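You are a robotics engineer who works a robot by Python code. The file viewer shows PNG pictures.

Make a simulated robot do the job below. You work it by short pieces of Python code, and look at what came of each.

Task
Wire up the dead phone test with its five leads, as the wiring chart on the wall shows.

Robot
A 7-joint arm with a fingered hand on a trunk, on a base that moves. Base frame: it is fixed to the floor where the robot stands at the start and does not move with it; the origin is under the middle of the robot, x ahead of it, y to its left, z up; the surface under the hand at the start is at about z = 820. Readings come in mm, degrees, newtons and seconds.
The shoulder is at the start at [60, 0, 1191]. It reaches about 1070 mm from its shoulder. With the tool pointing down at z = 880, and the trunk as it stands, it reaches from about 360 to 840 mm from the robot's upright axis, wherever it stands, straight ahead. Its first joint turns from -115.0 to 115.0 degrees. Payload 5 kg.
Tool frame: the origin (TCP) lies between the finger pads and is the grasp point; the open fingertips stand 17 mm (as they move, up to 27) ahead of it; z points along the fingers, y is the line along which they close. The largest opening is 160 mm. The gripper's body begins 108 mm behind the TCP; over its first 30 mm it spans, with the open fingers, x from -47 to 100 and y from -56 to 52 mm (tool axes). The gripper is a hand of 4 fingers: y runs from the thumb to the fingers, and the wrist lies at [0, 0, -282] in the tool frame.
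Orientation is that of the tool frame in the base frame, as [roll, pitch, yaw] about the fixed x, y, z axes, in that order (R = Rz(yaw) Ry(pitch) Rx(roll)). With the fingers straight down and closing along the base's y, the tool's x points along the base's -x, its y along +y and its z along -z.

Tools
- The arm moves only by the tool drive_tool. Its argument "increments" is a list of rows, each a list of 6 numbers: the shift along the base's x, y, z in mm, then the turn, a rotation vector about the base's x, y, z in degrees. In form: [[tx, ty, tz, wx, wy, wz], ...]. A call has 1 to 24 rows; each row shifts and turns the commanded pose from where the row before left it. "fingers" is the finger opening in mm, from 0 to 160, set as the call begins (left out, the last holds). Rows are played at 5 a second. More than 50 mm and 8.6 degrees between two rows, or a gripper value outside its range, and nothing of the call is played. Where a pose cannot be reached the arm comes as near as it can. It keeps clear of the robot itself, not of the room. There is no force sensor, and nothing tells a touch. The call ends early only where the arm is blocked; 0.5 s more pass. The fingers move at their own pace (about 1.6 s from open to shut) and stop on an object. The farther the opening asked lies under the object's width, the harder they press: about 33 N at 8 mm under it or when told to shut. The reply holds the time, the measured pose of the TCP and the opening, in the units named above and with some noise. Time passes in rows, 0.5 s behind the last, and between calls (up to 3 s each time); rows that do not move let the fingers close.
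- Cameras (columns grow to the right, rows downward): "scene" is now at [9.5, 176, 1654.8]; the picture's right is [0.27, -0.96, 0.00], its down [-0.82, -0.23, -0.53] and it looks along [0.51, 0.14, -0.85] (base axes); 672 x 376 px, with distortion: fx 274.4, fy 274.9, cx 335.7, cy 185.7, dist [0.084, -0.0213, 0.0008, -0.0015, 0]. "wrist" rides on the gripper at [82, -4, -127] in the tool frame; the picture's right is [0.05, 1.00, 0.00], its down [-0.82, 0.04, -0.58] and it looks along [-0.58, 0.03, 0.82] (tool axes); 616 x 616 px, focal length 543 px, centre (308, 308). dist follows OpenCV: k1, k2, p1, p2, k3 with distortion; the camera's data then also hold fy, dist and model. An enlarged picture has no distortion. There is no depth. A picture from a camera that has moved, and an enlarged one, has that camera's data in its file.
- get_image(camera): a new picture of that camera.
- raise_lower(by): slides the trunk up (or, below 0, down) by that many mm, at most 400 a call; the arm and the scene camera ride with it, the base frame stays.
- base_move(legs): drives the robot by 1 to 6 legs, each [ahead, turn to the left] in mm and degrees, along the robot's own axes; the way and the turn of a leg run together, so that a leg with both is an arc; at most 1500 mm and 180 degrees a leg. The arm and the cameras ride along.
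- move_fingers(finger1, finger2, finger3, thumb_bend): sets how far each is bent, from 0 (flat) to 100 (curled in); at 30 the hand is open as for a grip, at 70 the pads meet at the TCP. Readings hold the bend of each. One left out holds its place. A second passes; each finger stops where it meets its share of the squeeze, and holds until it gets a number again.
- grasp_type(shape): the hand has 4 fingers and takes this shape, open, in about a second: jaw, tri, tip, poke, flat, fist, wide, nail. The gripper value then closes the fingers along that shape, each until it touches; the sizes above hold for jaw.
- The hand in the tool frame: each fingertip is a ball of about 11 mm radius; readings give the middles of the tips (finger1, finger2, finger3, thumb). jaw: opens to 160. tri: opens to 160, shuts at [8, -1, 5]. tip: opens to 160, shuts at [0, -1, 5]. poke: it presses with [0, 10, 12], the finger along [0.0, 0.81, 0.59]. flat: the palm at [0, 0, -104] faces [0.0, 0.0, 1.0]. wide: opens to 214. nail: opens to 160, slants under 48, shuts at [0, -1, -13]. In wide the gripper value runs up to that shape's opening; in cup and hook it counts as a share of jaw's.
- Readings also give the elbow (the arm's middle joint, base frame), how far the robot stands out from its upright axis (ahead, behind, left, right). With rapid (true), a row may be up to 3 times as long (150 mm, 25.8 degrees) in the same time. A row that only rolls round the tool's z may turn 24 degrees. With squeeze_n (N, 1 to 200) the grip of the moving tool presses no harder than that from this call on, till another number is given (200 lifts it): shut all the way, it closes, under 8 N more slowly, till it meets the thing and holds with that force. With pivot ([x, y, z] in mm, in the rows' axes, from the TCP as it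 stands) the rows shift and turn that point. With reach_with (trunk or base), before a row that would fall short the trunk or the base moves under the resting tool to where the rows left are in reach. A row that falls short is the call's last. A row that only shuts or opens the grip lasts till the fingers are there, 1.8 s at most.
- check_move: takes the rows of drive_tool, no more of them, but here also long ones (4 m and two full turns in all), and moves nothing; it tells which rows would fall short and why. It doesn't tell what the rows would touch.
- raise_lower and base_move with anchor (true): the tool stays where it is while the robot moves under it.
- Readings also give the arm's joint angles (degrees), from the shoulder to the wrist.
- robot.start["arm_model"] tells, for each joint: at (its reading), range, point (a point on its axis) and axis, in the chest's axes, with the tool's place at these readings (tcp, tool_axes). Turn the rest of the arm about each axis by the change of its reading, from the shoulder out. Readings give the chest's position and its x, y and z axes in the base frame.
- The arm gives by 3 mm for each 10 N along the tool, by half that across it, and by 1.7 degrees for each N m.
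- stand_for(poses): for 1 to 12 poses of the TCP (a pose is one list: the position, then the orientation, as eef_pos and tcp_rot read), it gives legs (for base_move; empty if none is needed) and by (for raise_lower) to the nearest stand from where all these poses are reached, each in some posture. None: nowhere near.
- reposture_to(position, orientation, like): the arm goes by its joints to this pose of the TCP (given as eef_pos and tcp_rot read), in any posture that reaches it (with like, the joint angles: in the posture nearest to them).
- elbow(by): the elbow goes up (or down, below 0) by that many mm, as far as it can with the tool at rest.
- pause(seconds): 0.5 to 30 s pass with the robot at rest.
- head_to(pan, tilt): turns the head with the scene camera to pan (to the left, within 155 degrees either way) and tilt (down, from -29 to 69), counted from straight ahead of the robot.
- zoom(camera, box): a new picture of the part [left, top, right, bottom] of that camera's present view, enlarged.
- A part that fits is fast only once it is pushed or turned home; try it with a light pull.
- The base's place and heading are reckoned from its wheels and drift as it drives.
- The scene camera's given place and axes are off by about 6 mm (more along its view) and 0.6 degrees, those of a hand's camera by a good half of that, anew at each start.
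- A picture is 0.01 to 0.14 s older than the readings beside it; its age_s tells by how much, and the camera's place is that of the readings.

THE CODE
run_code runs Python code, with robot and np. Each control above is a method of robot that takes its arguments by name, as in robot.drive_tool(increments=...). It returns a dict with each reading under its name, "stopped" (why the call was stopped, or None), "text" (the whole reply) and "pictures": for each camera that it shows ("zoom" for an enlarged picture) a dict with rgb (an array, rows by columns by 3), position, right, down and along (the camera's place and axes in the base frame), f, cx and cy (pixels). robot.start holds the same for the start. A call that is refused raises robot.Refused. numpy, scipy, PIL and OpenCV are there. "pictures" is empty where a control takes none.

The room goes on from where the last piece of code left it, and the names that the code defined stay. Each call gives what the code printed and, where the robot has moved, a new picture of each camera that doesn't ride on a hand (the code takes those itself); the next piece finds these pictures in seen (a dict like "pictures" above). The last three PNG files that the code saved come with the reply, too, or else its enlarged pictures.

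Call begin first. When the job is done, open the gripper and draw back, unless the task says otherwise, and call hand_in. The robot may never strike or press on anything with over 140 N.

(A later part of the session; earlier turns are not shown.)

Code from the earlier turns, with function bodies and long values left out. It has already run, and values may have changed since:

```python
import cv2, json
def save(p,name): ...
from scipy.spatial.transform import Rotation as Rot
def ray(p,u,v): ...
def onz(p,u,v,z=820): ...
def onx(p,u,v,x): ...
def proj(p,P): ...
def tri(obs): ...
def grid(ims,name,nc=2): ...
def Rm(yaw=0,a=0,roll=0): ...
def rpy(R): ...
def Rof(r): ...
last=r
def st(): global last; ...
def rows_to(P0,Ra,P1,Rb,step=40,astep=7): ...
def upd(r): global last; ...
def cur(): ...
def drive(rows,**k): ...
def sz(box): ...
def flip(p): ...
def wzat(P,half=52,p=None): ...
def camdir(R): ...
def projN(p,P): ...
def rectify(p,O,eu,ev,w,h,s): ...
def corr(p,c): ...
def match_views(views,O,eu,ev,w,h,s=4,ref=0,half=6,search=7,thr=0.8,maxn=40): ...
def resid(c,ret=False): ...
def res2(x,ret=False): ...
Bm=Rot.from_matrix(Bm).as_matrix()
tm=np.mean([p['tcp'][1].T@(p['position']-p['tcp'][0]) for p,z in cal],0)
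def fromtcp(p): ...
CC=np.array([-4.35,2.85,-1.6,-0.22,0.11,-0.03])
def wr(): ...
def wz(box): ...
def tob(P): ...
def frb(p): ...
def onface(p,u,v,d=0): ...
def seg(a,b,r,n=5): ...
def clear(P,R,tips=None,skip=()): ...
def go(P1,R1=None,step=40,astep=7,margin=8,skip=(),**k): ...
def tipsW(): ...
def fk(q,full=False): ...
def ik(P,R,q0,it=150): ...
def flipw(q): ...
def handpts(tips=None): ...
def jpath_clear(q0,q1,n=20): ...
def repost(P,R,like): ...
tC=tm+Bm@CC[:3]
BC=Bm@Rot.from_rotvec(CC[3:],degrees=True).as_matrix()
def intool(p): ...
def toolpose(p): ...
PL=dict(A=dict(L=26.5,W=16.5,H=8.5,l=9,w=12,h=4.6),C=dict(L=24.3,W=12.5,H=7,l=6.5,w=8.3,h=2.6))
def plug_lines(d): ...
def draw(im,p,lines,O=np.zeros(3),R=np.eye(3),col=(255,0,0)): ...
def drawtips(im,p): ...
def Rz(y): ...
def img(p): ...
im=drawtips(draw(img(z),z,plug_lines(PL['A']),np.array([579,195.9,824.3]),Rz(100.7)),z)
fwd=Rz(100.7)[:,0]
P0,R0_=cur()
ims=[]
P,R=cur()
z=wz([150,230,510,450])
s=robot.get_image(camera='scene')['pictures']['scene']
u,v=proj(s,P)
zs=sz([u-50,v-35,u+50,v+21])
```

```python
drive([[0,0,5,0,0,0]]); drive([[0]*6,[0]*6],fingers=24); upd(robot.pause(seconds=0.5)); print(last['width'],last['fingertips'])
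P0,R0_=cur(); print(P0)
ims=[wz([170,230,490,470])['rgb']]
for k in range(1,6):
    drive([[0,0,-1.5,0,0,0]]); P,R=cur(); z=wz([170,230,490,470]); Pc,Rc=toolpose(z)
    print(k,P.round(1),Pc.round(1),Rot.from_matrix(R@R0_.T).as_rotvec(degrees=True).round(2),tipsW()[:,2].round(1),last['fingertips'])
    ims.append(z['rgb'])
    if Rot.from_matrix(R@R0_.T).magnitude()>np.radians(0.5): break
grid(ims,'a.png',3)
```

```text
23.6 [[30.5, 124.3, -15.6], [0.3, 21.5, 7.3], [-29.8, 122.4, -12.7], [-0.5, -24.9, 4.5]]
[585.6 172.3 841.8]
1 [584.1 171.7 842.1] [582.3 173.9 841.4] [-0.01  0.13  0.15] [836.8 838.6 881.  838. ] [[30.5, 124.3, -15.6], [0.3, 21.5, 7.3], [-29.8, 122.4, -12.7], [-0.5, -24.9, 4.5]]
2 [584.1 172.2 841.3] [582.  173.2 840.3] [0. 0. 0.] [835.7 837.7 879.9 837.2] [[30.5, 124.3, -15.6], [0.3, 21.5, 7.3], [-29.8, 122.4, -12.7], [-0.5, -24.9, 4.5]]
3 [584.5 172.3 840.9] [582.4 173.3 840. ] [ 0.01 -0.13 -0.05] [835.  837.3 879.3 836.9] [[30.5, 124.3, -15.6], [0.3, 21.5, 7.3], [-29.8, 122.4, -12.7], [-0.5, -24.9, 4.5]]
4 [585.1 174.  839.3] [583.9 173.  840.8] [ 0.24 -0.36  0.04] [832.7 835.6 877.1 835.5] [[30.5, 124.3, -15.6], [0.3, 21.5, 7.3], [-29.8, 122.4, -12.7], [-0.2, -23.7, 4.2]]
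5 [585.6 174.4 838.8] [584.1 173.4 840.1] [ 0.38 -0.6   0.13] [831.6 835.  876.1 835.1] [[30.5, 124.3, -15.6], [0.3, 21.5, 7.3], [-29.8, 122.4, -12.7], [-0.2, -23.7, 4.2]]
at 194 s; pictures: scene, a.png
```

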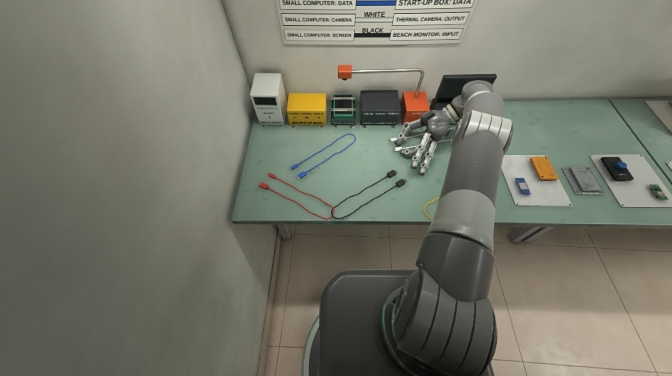

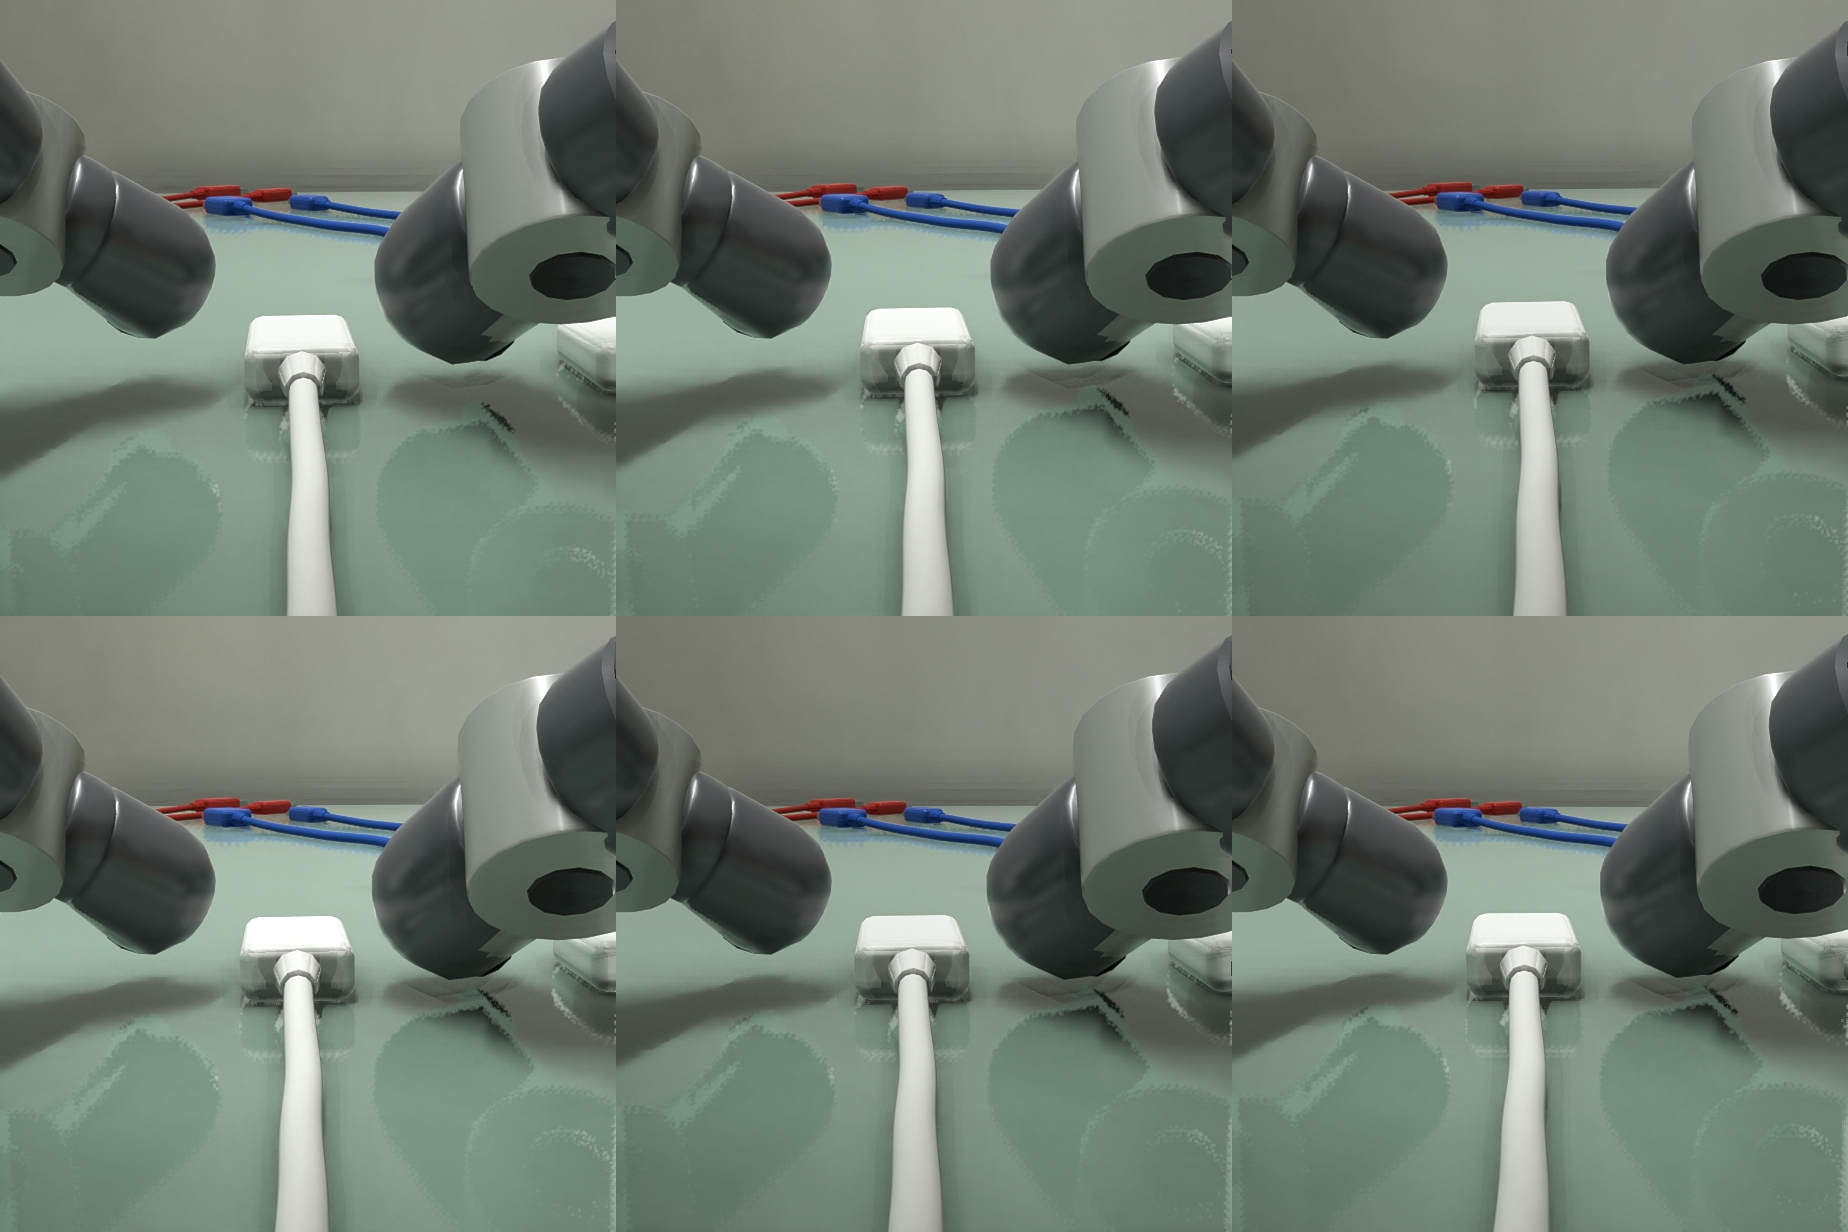

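```python
ims=[]
drive([[0]*6,[0]*6,[0]*6],fingers=0,squeeze_n=12); upd(robot.pause(seconds=0.7)); print(last['width'],last['fingertips']); ims.append(wz([230,280,410,420])['rgb'])
drive([[0,0,3,0,0,0]]*3); print(last['width'],last['fingertips']); ims.append(wz([230,280,410,420])['rgb'])
drive([[0,0,4,0,0,0]]*3); print(last['width'],last['fingertips']); ims.append(wz([230,280,410,420])['rgb'])
grid(ims,'a.png',3)
```

```text
7.5 [[30.2, 115.6, -5.7], [-0.1, 7.7, 4.5], [-30.4, 101.6, 0.6], [0.5, -19.3, 3.7]]
3.6 [[29.6, 108.8, -1.5], [-0.5, 5.6, 3.6], [-30.3, 93.9, 3.8], [-0.6, -14.4, 2.6]]
2.4 [[29.9, 114.7, -6.6], [0.0, 6.5, 5.2], [-30.4, 112.8, -5.1], [-0.6, -14.4, 2.6]]
at 199 s; pictures: scene, a.png
```

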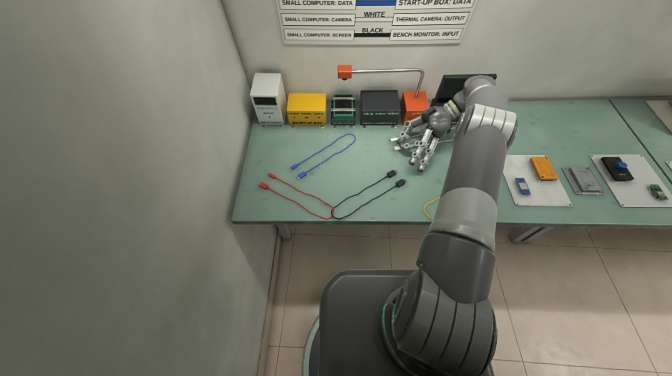

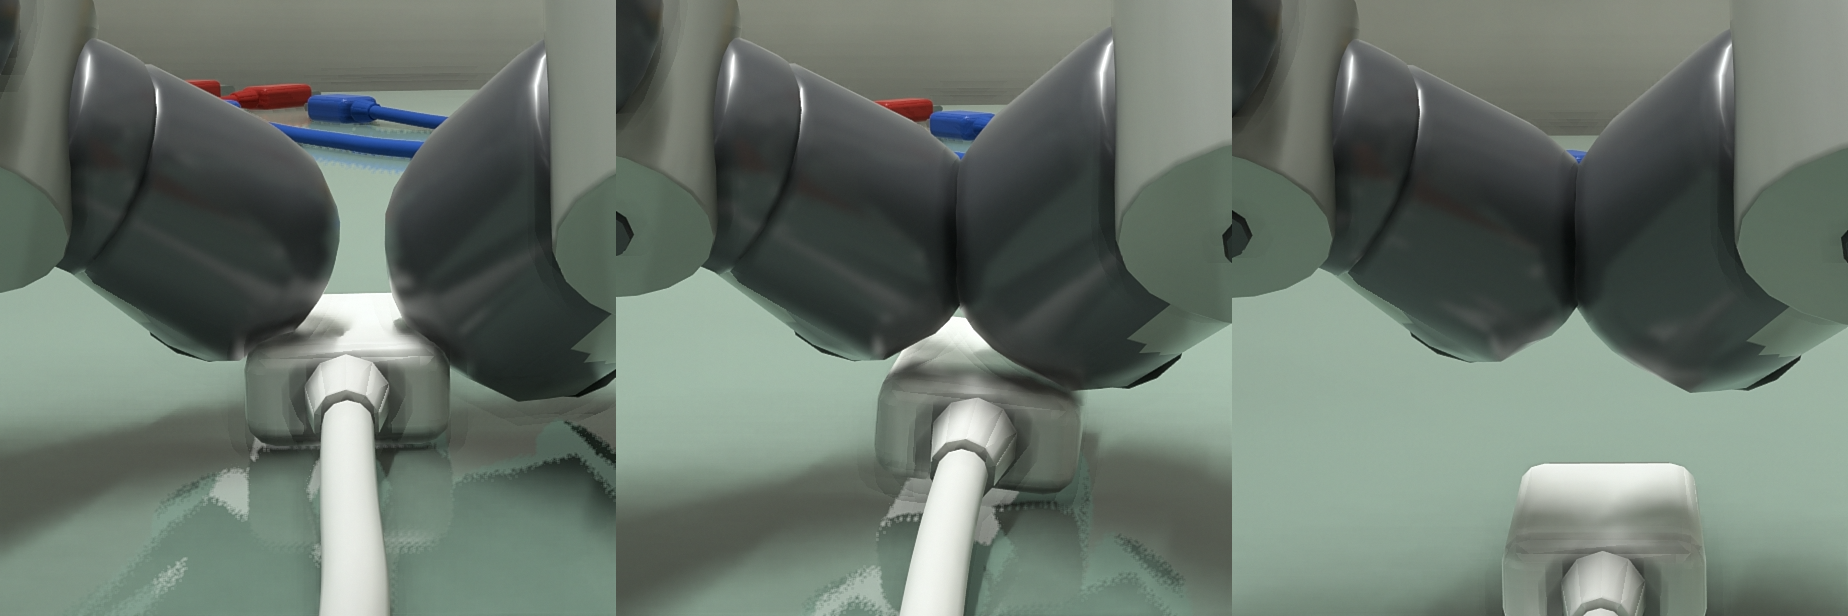

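```python
go([580,175,890],margin=0); upd(robot.grasp_type(shape='nail')) if clear(*cur(),tips=[[30,123,-13],[0,90,7],[-30,123,-13],[0,-93,4]])[0]>5 else print('no room')
print(last['shape'])
drive([[0]*6],fingers=30,squeeze_n=200)
go([578,175,880],Rm(100.7,0,0)); print(last['joint angles'],last['elbow'],last['fingertips'])
p=wr(); z=wzat([582,183,828],90,p)
grid([p['rgb'],rectify(z,[582,183,828.5],[0,-1,0],[-1,0,0],60,60,10)],'a.png')
```

```text
no room
tip
[-11.8, 53.6, -31.0, 85.5, -131.9, -58.5, -26.1] [291.1, 325.9, 1387.7] [[29.7, 123.0, -13.4], [0.8, 25.5, 7.2], [-29.6, 122.6, -12.5], [-0.4, -27.5, 4.0]]
at 203 s; pictures: scene, a.png
```

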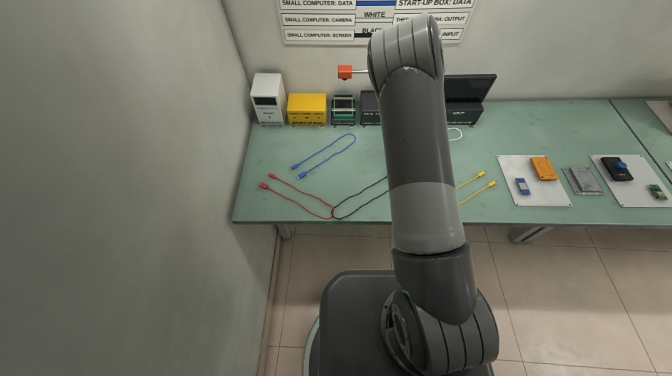

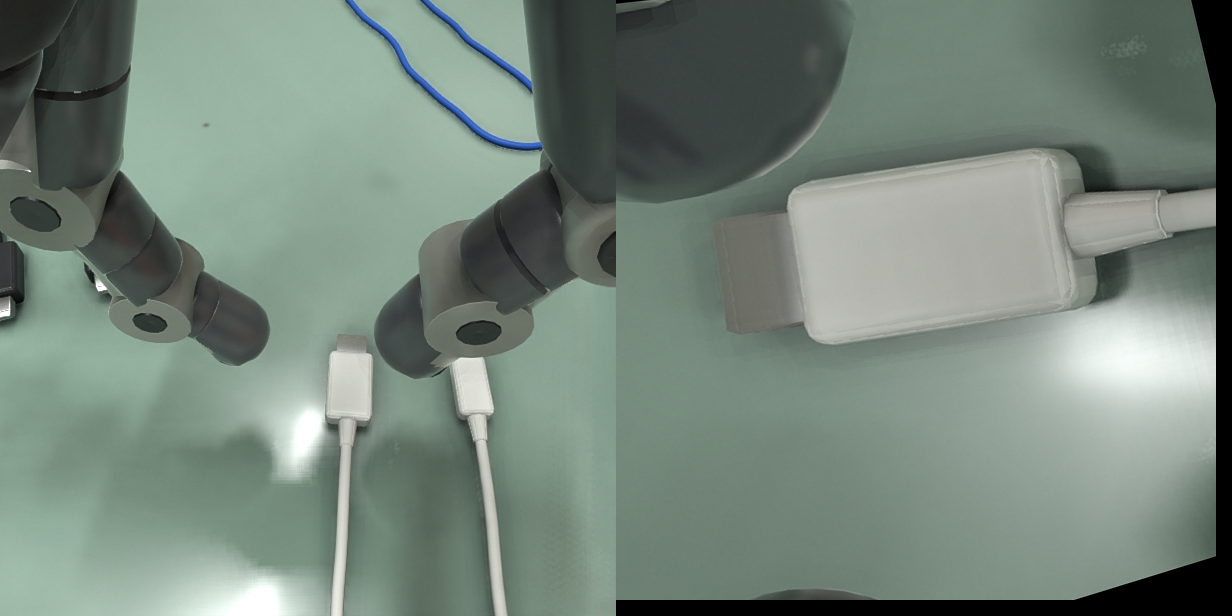

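```python
go([588,176,860],Rm(97.8,0,0),skip=('table',)); go([588,176,841],skip=('table',),step=8); print(cur()[0],last['tcp_rot'])
ims=[wz([170,230,490,470])['rgb']]
drive([[-5,-0.5,0,0,0,0]]*10); ims.append(wz([170,230,490,470])['rgb'])
drive([[4,0,0,0,0,0],[0,0,20,0,0,0],[0,0,25,0,0,0]])
print(clear(*cur(),tips=[[30,123,-13],[0,90,7],[-30,123,-13],[0,-93,4]]))
upd(robot.grasp_type(shape='nail')); drive([[0]*6]*3,fingers=28)
p=wr(); z=wzat([548,180,828],90,p)
grid(ims+[p['rgb'],rectify(z,[548,180,828.5],[0,-1,0],[-1,0,0],60,60,10)],'a.png')
```

```text
[588.1 175.5 842.2] [-180.0, 0.2, -81.7]
(np.float64(43.3), 'comp', [0.0, -112.0, -17.0])
at 212 s; pictures: scene, a.png
```

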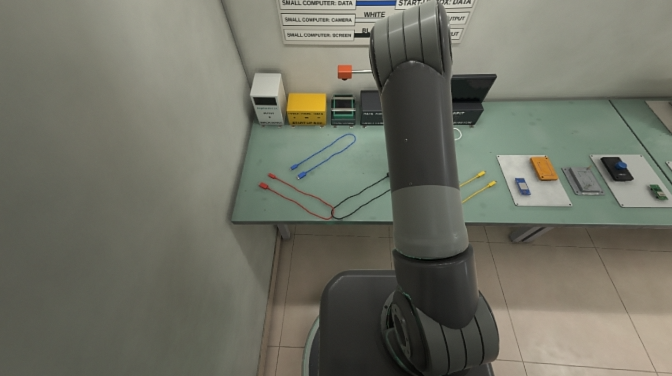

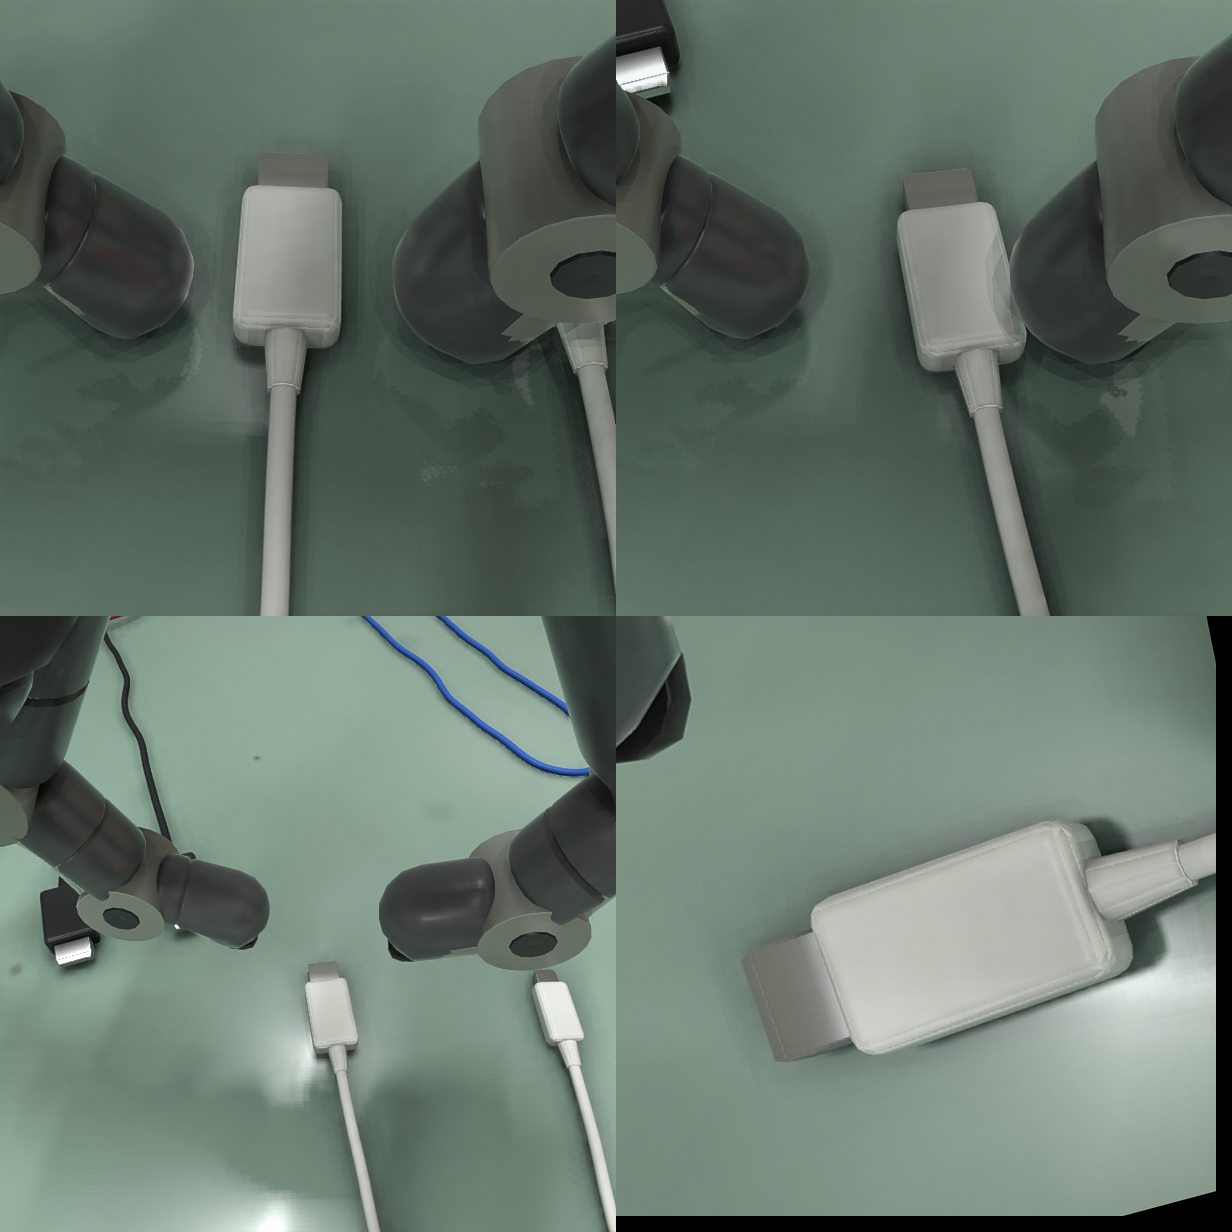

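```python
def pose_for(pinch,yaw,a,roll,off=(0,0,-13)):
    R=Rm(yaw,a,roll); return np.array(pinch,float)-R@np.array(off,float),R
def rel(d,w=(0,0,0),n=1,**k):
    return drive([[float(x) for x in np.r_[np.array(d,float)/n,np.array(w,float)/n]]]*n,**k)
P,R=pose_for([548,169.1,865],108,30,3.5); go(P,R)
P,R=pose_for([548,169.1,842],108,30,3.5); go(P,R,skip=('table',),step=10); print(last['joint angles'])
P0,R0_=cur(); print(P0,tipsW()[:,2])
ims=[wz([130,200,530,470])['rgb']]
for k in range(1,7):
    rel([0,0,-1.5]); P,R=cur(); z=wz([130,200,530,470]); Pc,Rc=toolpose(z)
    print(k,P.round(1),Pc.round(1),(Rz(108).T@Rot.from_matrix(R@R0_.T).as_rotvec(degrees=True)).round(2),tipsW()[:,2].round(1),last['fingertips'])
    ims.append(z['rgb'])
    if Rot.from_matrix(R@R0_.T).magnitude()>np.radians(0.5): break
grid(ims[-4:],'a.png',2)
```

```text
[10.9, 66.6, -14.7, 66.8, -118.1, -89.0, -29.8]
[545.9 174.9 830.6] [835.78 842.47 866.6  841.21]
1 [546.3 174.4 828.4] [544.4 174.5 829.1] [0. 0. 0.] [833.6 840.3 864.4 839. ] [[31.0, 125.0, -14.9], [0.6, 24.8, -12.3], [-29.6, 125.2, -15.6], [0.3, -27.3, -14.4]]
2 [545.6 175.2 826.7] [544.7 174.1 827.7] [0. 0. 0.] [831.9 838.6 862.7 837.3] [[31.0, 125.0, -14.9], [0.6, 24.8, -12.3], [-29.6, 125.2, -15.6], [0.3, -27.3, -14.4]]
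3 [547.2 175.3 826.1] [544.1 174.9 825.5] [0. 0. 0.] [831.3 838.  862.1 836.7] [[31.0, 125.0, -14.9], [0.6, 24.8, -12.3], [-29.6, 125.2, -15.6], [0.3, -27.3, -14.4]]
4 [545.  174.9 824.3] [543.7 173.8 823.8] [ 0.   0.  -0.1] [829.5 836.2 860.3 834.9] [[31.0, 125.0, -14.9], [0.6, 24.8, -12.3], [-29.6, 125.2, -15.6], [0.3, -27.3, -14.4]]
5 [545.  175.  823.8] [543.7 173.8 823.3] [ 0.18  0.19 -0.  ] [829.5 835.8 860.1 834.3] [[31.0, 125.0, -14.9], [0.6, 24.8, -12.3], [-29.6, 125.2, -15.6], [0.3, -27.3, -14.4]]
6 [547.7 175.  822.9] [545.2 175.6 822.8] [0.01 0.2  0.1 ] [829.3 834.8 858.9 833.5] [[30.3, 124.9, -15.8], [0.6, 24.8, -12.3], [-29.6, 125.2, -15.6], [0.3, -27.3, -14.4]]
at 217 s; pictures: scene, a.png
```

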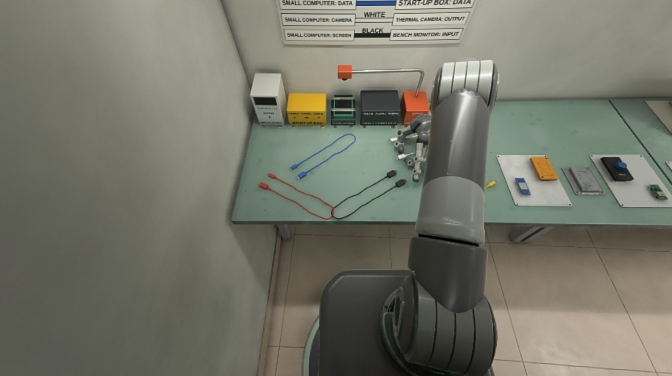

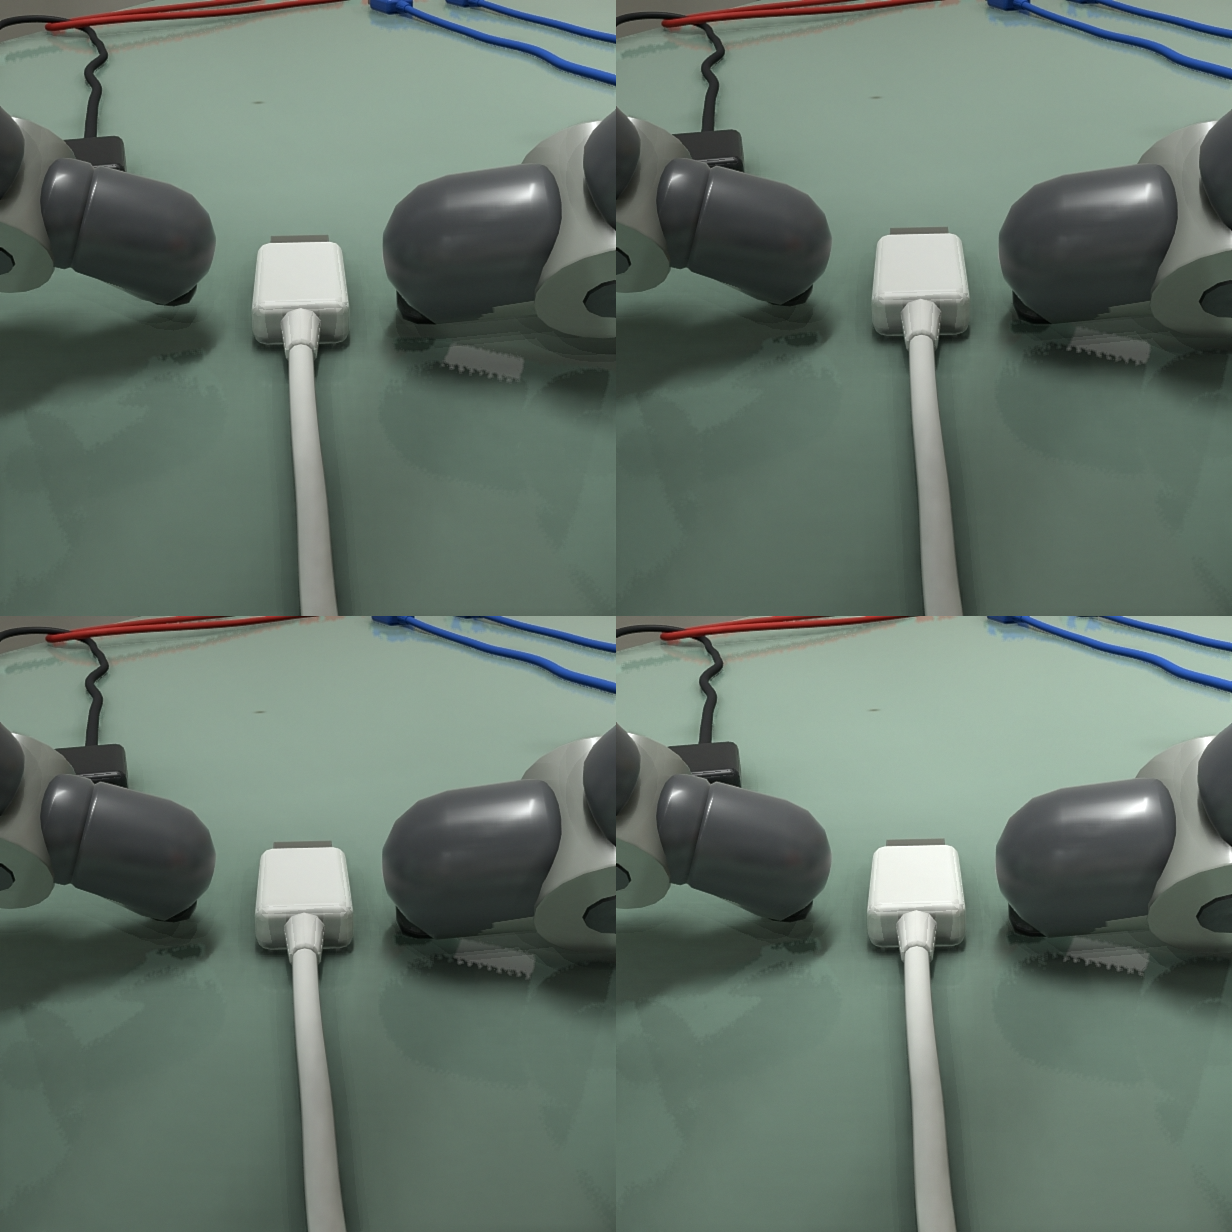

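```python
ims=[]; B=[230,260,410,400]
rel([0,0,-1],Rz(108)@[-0.7,0,0])
drive([[0]*6],fingers=0,squeeze_n=6); upd(robot.pause(seconds=1)); print(last['width'],last['fingertips']); ims.append(wz(B)['rgb'])
rel([0,0,12],n=3); print(last['width'],last['fingertips']); ims.append(wz(B)['rgb'])
rel([0,0,24],n=3); print(last['width'],last['fingertips']); ims.append(wz(B)['rgb'])
grid(ims,'a.png',3)
```

```text
10.2 [[29.9, 121.1, -10.8], [-0.4, 13.6, -12.4], [-30.1, 103.6, -0.5], [0.0, -20.1, -14.1]]
9.0 [[29.6, 113.0, -5.6], [-0.1, 12.2, -12.2], [-29.6, 97.1, 3.9], [0.0, -20.1, -14.1]]
8.2 [[30.3, 110.3, -3.5], [0.2, 13.5, -11.5], [-30.4, 106.9, -2.0], [-0.4, -18.9, -13.8]]
at 222 s; pictures: scene, a.png
```

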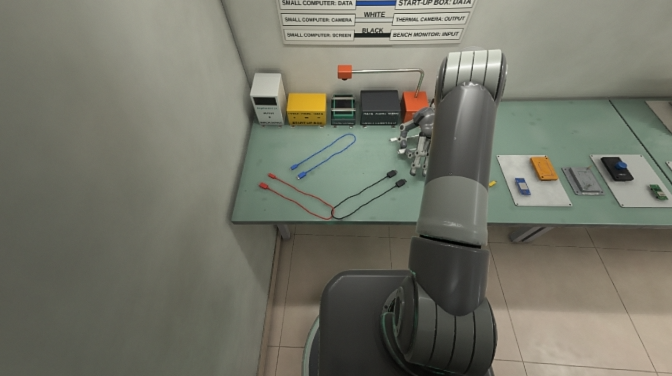

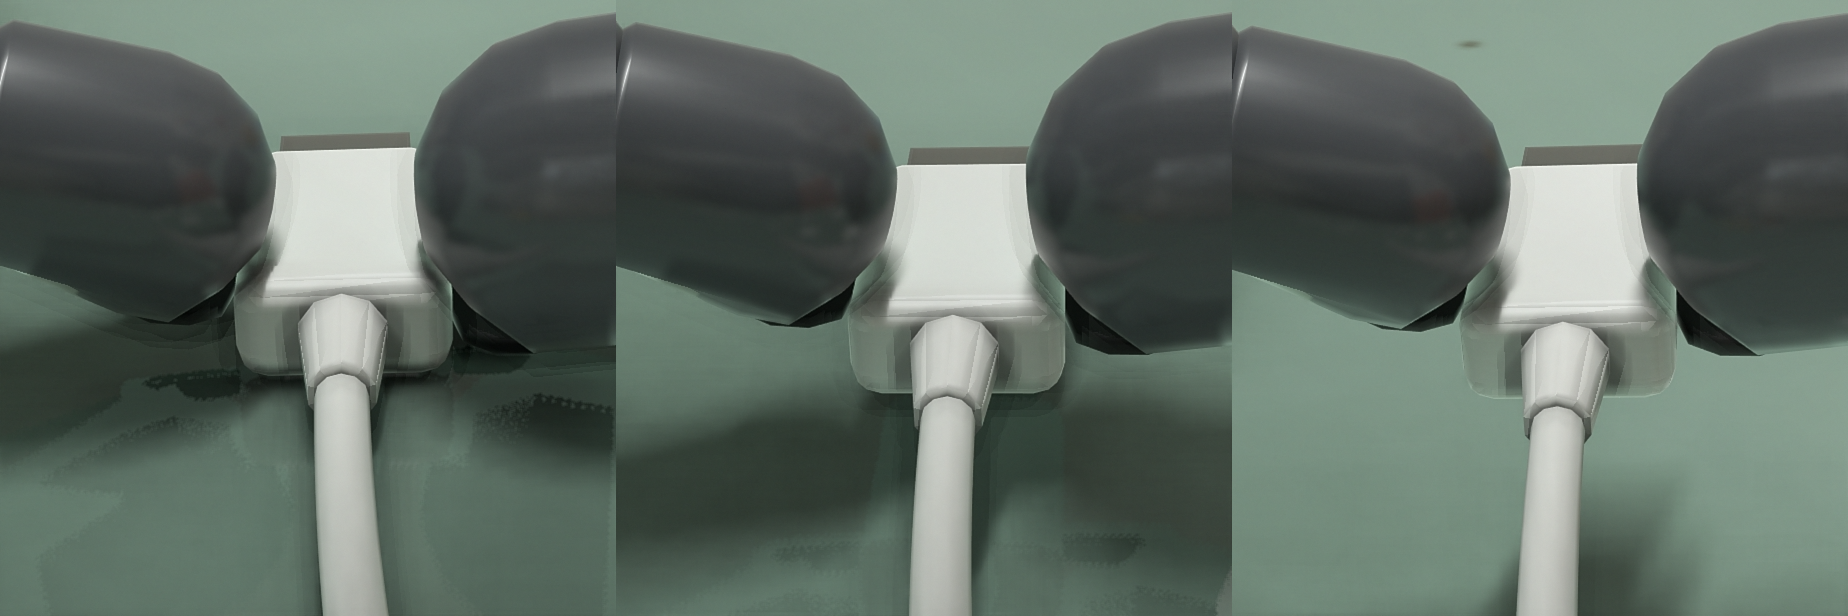

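```python
ims=[]
rel([0,0,-10]); upd(robot.pause(seconds=3)); print(last['width'],last['fingertips']); ims.append(wz(B)['rgb'])
drive([[0]*6]*3,squeeze_n=15); upd(robot.pause(seconds=1)); print(last['width'],last['fingertips']); ims.append(wz(B)['rgb'])
upd(robot.pause(seconds=4)); print(last['width'],last['fingertips']); ims.append(wz(B)['rgb'])
grid(ims,'a.png',3); print(cur()[0])
```

```text
8.2 [[29.6, 117.3, -8.5], [0.2, 13.5, -11.5], [-29.5, 110.4, -4.0], [-0.4, -18.9, -13.8]]
7.4 [[29.4, 94.8, 3.8], [-0.3, 12.9, -10.9], [-29.7, 94.7, 5.0], [0.4, -18.9, -12.8]]
7.4 [[29.4, 94.8, 3.8], [-0.3, 12.9, -10.9], [-30.5, 93.9, 4.4], [0.4, -18.9, -12.8]]
[545.8 174.5 846.8]
at 232 s; pictures: scene, a.png
```

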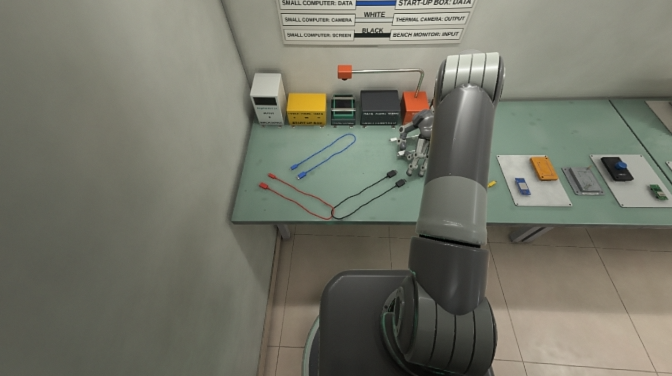

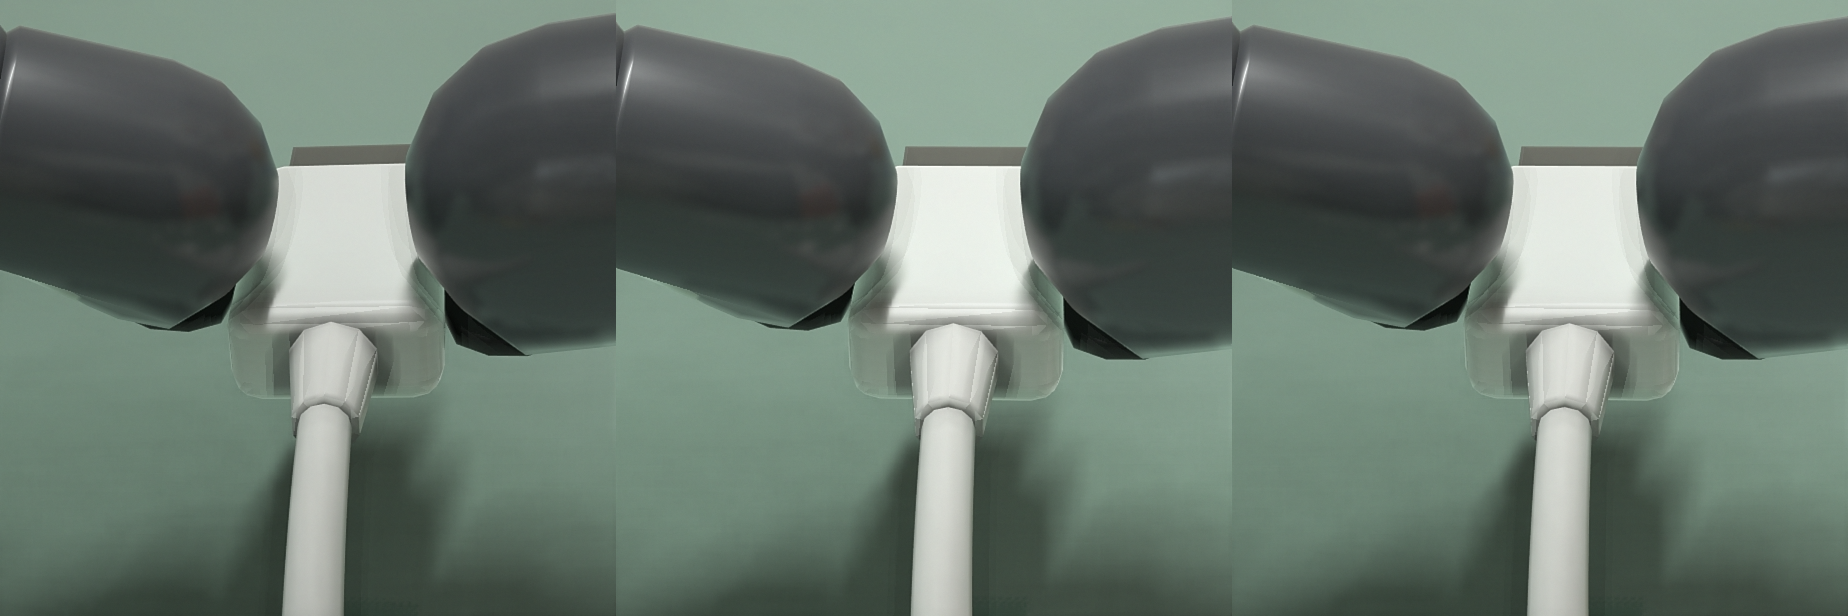

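```python
ims=[]
for b in (55,68,76,85,100):
    upd(robot.move_fingers(finger3=b)); print(b,last['bend'],last['fingertips']); ims.append(wz([190,170,450,430])['rgb'])
upd(robot.pause(seconds=2)); print(last['bend'],last['fingertips']); ims.append(wz([190,170,450,430])['rgb'])
grid(ims,'a.png',3)
```

```text
55 [27.0, 73.0, 37.0, 58.0] [[30.1, 94.4, 4.2], [-0.3, 12.9, -10.9], [-29.6, 74.7, 11.7], [0.4, -18.7, -13.9]]
68 [27.0, 75.0, 48.0, 56.0] [[30.1, 94.4, 4.2], [0.4, 9.9, -13.2], [-30.8, 50.6, 13.9], [-0.2, -16.5, -14.1]]
76 [27.0, 75.0, 61.0, 56.0] [[30.1, 94.4, 4.2], [0.4, 9.9, -13.2], [-30.0, 26.8, 9.9], [0.5, -17.3, -15.0]]
85 [27.0, 75.0, 73.0, 56.0] [[30.1, 94.4, 4.2], [0.4, 9.9, -13.2], [-30.1, 4.8, 1.6], [0.5, -17.3, -15.0]]
100 [27.0, 75.0, 82.0, 56.0] [[30.1, 94.4, 4.2], [0.4, 9.9, -13.2], [-29.1, -16.1, -10.8], [0.5, -17.3, -15.0]]
[27.0, 75.0, 84.0, 56.0] [[30.1, 94.4, 4.2], [0.4, 9.9, -13.2], [-30.5, -19.4, -13.1], [0.5, -17.3, -15.0]]
at 239 s; pictures: scene, a.png
```

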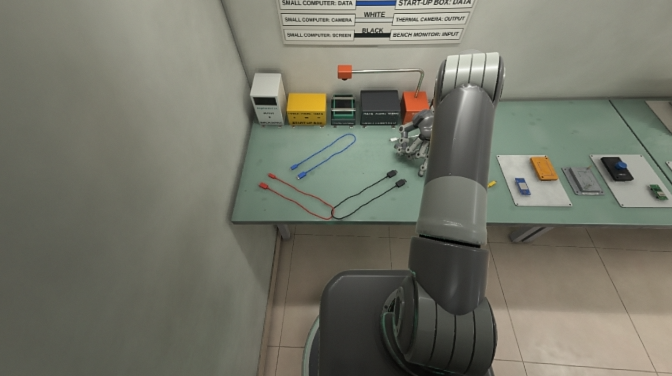

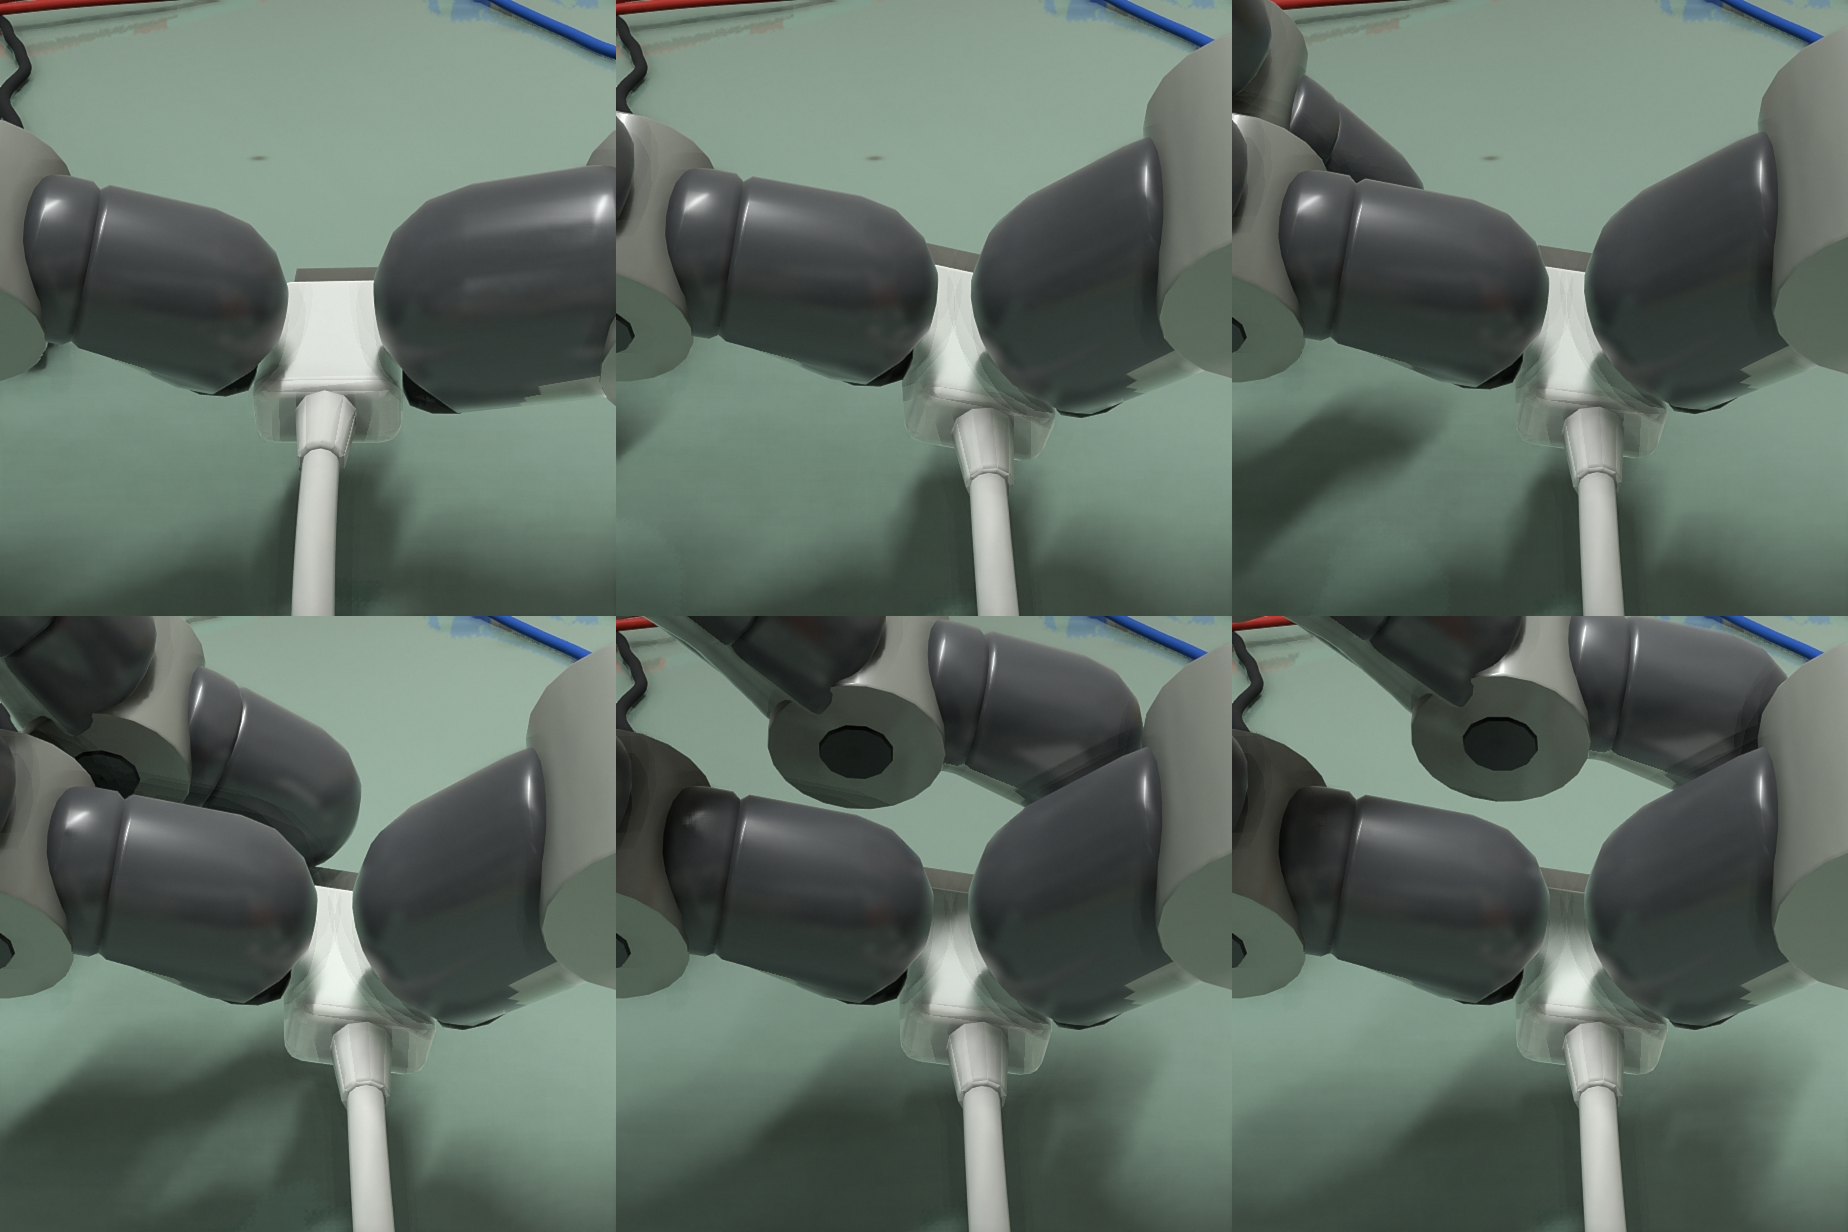

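```python
upd(robot.move_fingers(finger1=0)); print(last['bend'],last['fingertips'],tipsW()[:,2]); ims=[wz([190,170,450,430])['rgb']]
rel([0,0,-14],n=3); print(last['bend'],last['fingertips'],tipsW()[:,2],cur()[0]); ims.append(wz([190,170,450,430])['rgb'])
grid(ims,'a.png',2)
```

```text
[10.0, 75.0, 87.0, 56.0] [[30.6, 114.8, -7.7], [0.4, 9.9, -13.2], [-29.9, -22.7, -21.0], [0.5, -17.3, -15.0]] [843.94 858.49 878.79 858.6 ]
[8.0, 75.0, 87.0, 56.0] [[29.7, 117.5, -10.1], [0.4, 9.9, -13.2], [-29.9, -24.1, -22.2], [0.5, -17.3, -15.0]] [832.7  844.59 865.86 844.7 ] [546.3 174.7 832.9]
at 241 s; pictures: scene, a.png
```

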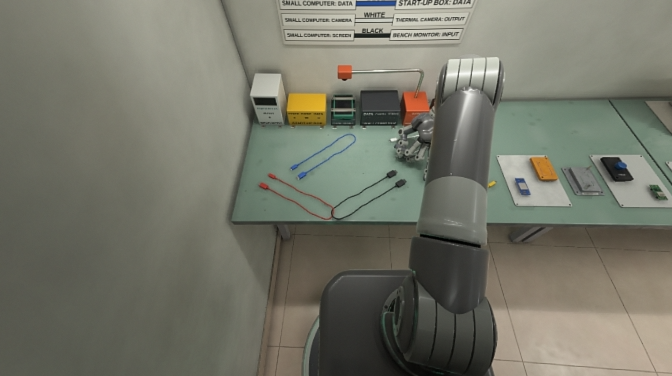

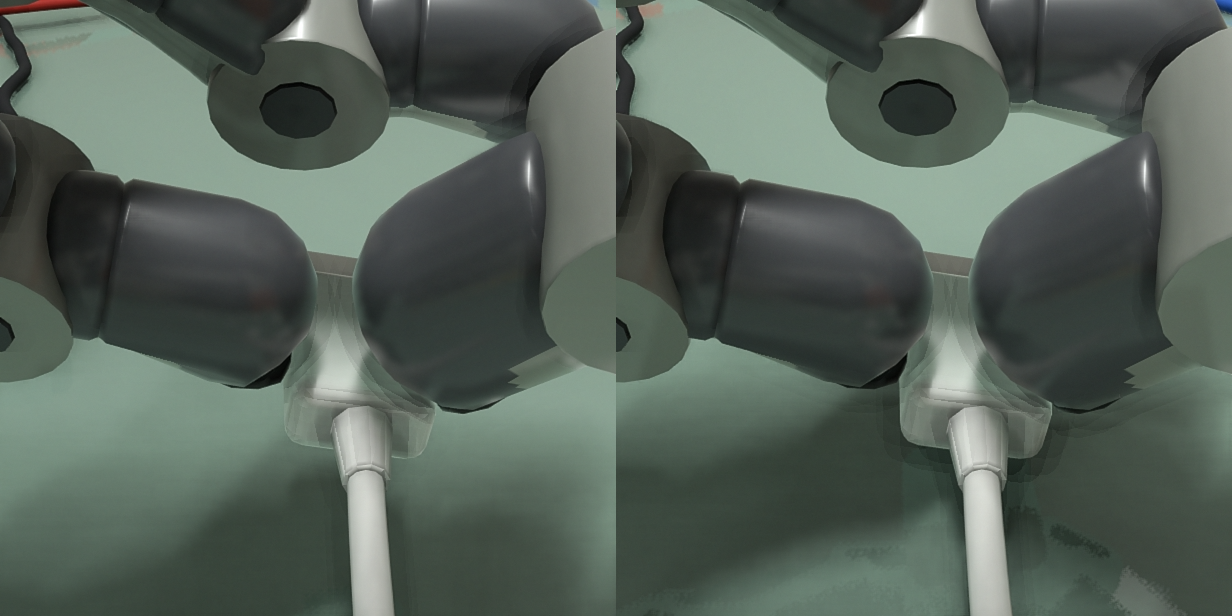

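```python
rel([0,0,-4]); drive([[0]*6]*2,fingers=30); print(last['shape'],last['fingertips'])
rel([0,0,60],n=4); upd(robot.pause(seconds=1))
p=wr(); ims=[p['rgb']]
go([520,200,930],Rm(90,30,0))
def tst(label):
    print(label,last['shape'],last['width'],last['bend'],last['fingertips']); return wz([130,130,530,450])['rgb']
drive([[0]*6]*4,fingers=14); ims.append(tst('nail14'))
upd(robot.move_fingers(finger3=100)); ims.append(tst('f3'))
upd(robot.pause(seconds=1)); ims.append(tst('+1'))
upd(robot.pause(seconds=3)); ims.append(tst('+3'))
upd(robot.move_fingers(finger1=0)); upd(robot.pause(seconds=2)); ims.append(tst('f1'))
grid(ims,'a.png',3)
```

```text
nail [[30.6, 124.5, -15.4], [-0.1, 25.1, -10.6], [-30.4, 120.6, -12.3], [0.0, -29.1, -14.1]]
nail14 nail 13.9 [3.0, 72.0, 1.0, 57.0] [[30.2, 121.8, -12.2], [0.0, 16.9, -12.0], [-30.8, 125.1, -14.8], [-0.2, -19.8, -13.8]]
f3 fingers 130.3 [3.0, 72.0, 23.0, 57.0] [[30.1, 122.2, -12.9], [0.4, 18.9, -12.5], [-30.1, 98.6, 4.6], [-0.2, -19.8, -13.8]]
+1 fingers 130.3 [3.0, 72.0, 38.0, 57.0] [[30.1, 122.2, -12.9], [0.4, 18.9, -12.5], [-30.2, 70.5, 16.0], [-0.2, -19.8, -13.8]]
+3 fingers 130.2 [3.0, 72.0, 75.0, 54.0] [[30.1, 122.2, -12.9], [0.4, 18.9, -12.5], [-30.2, -5.8, 5.7], [-0.2, -19.8, -13.8]]
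f1 fingers 134.3 [0.0, 72.0, 86.0, 54.0] [[30.6, 127.0, -15.8], [0.4, 18.9, -12.5], [-30.2, -21.5, -18.2], [-0.2, -19.8, -13.8]]
at 256 s; pictures: scene, a.png
```

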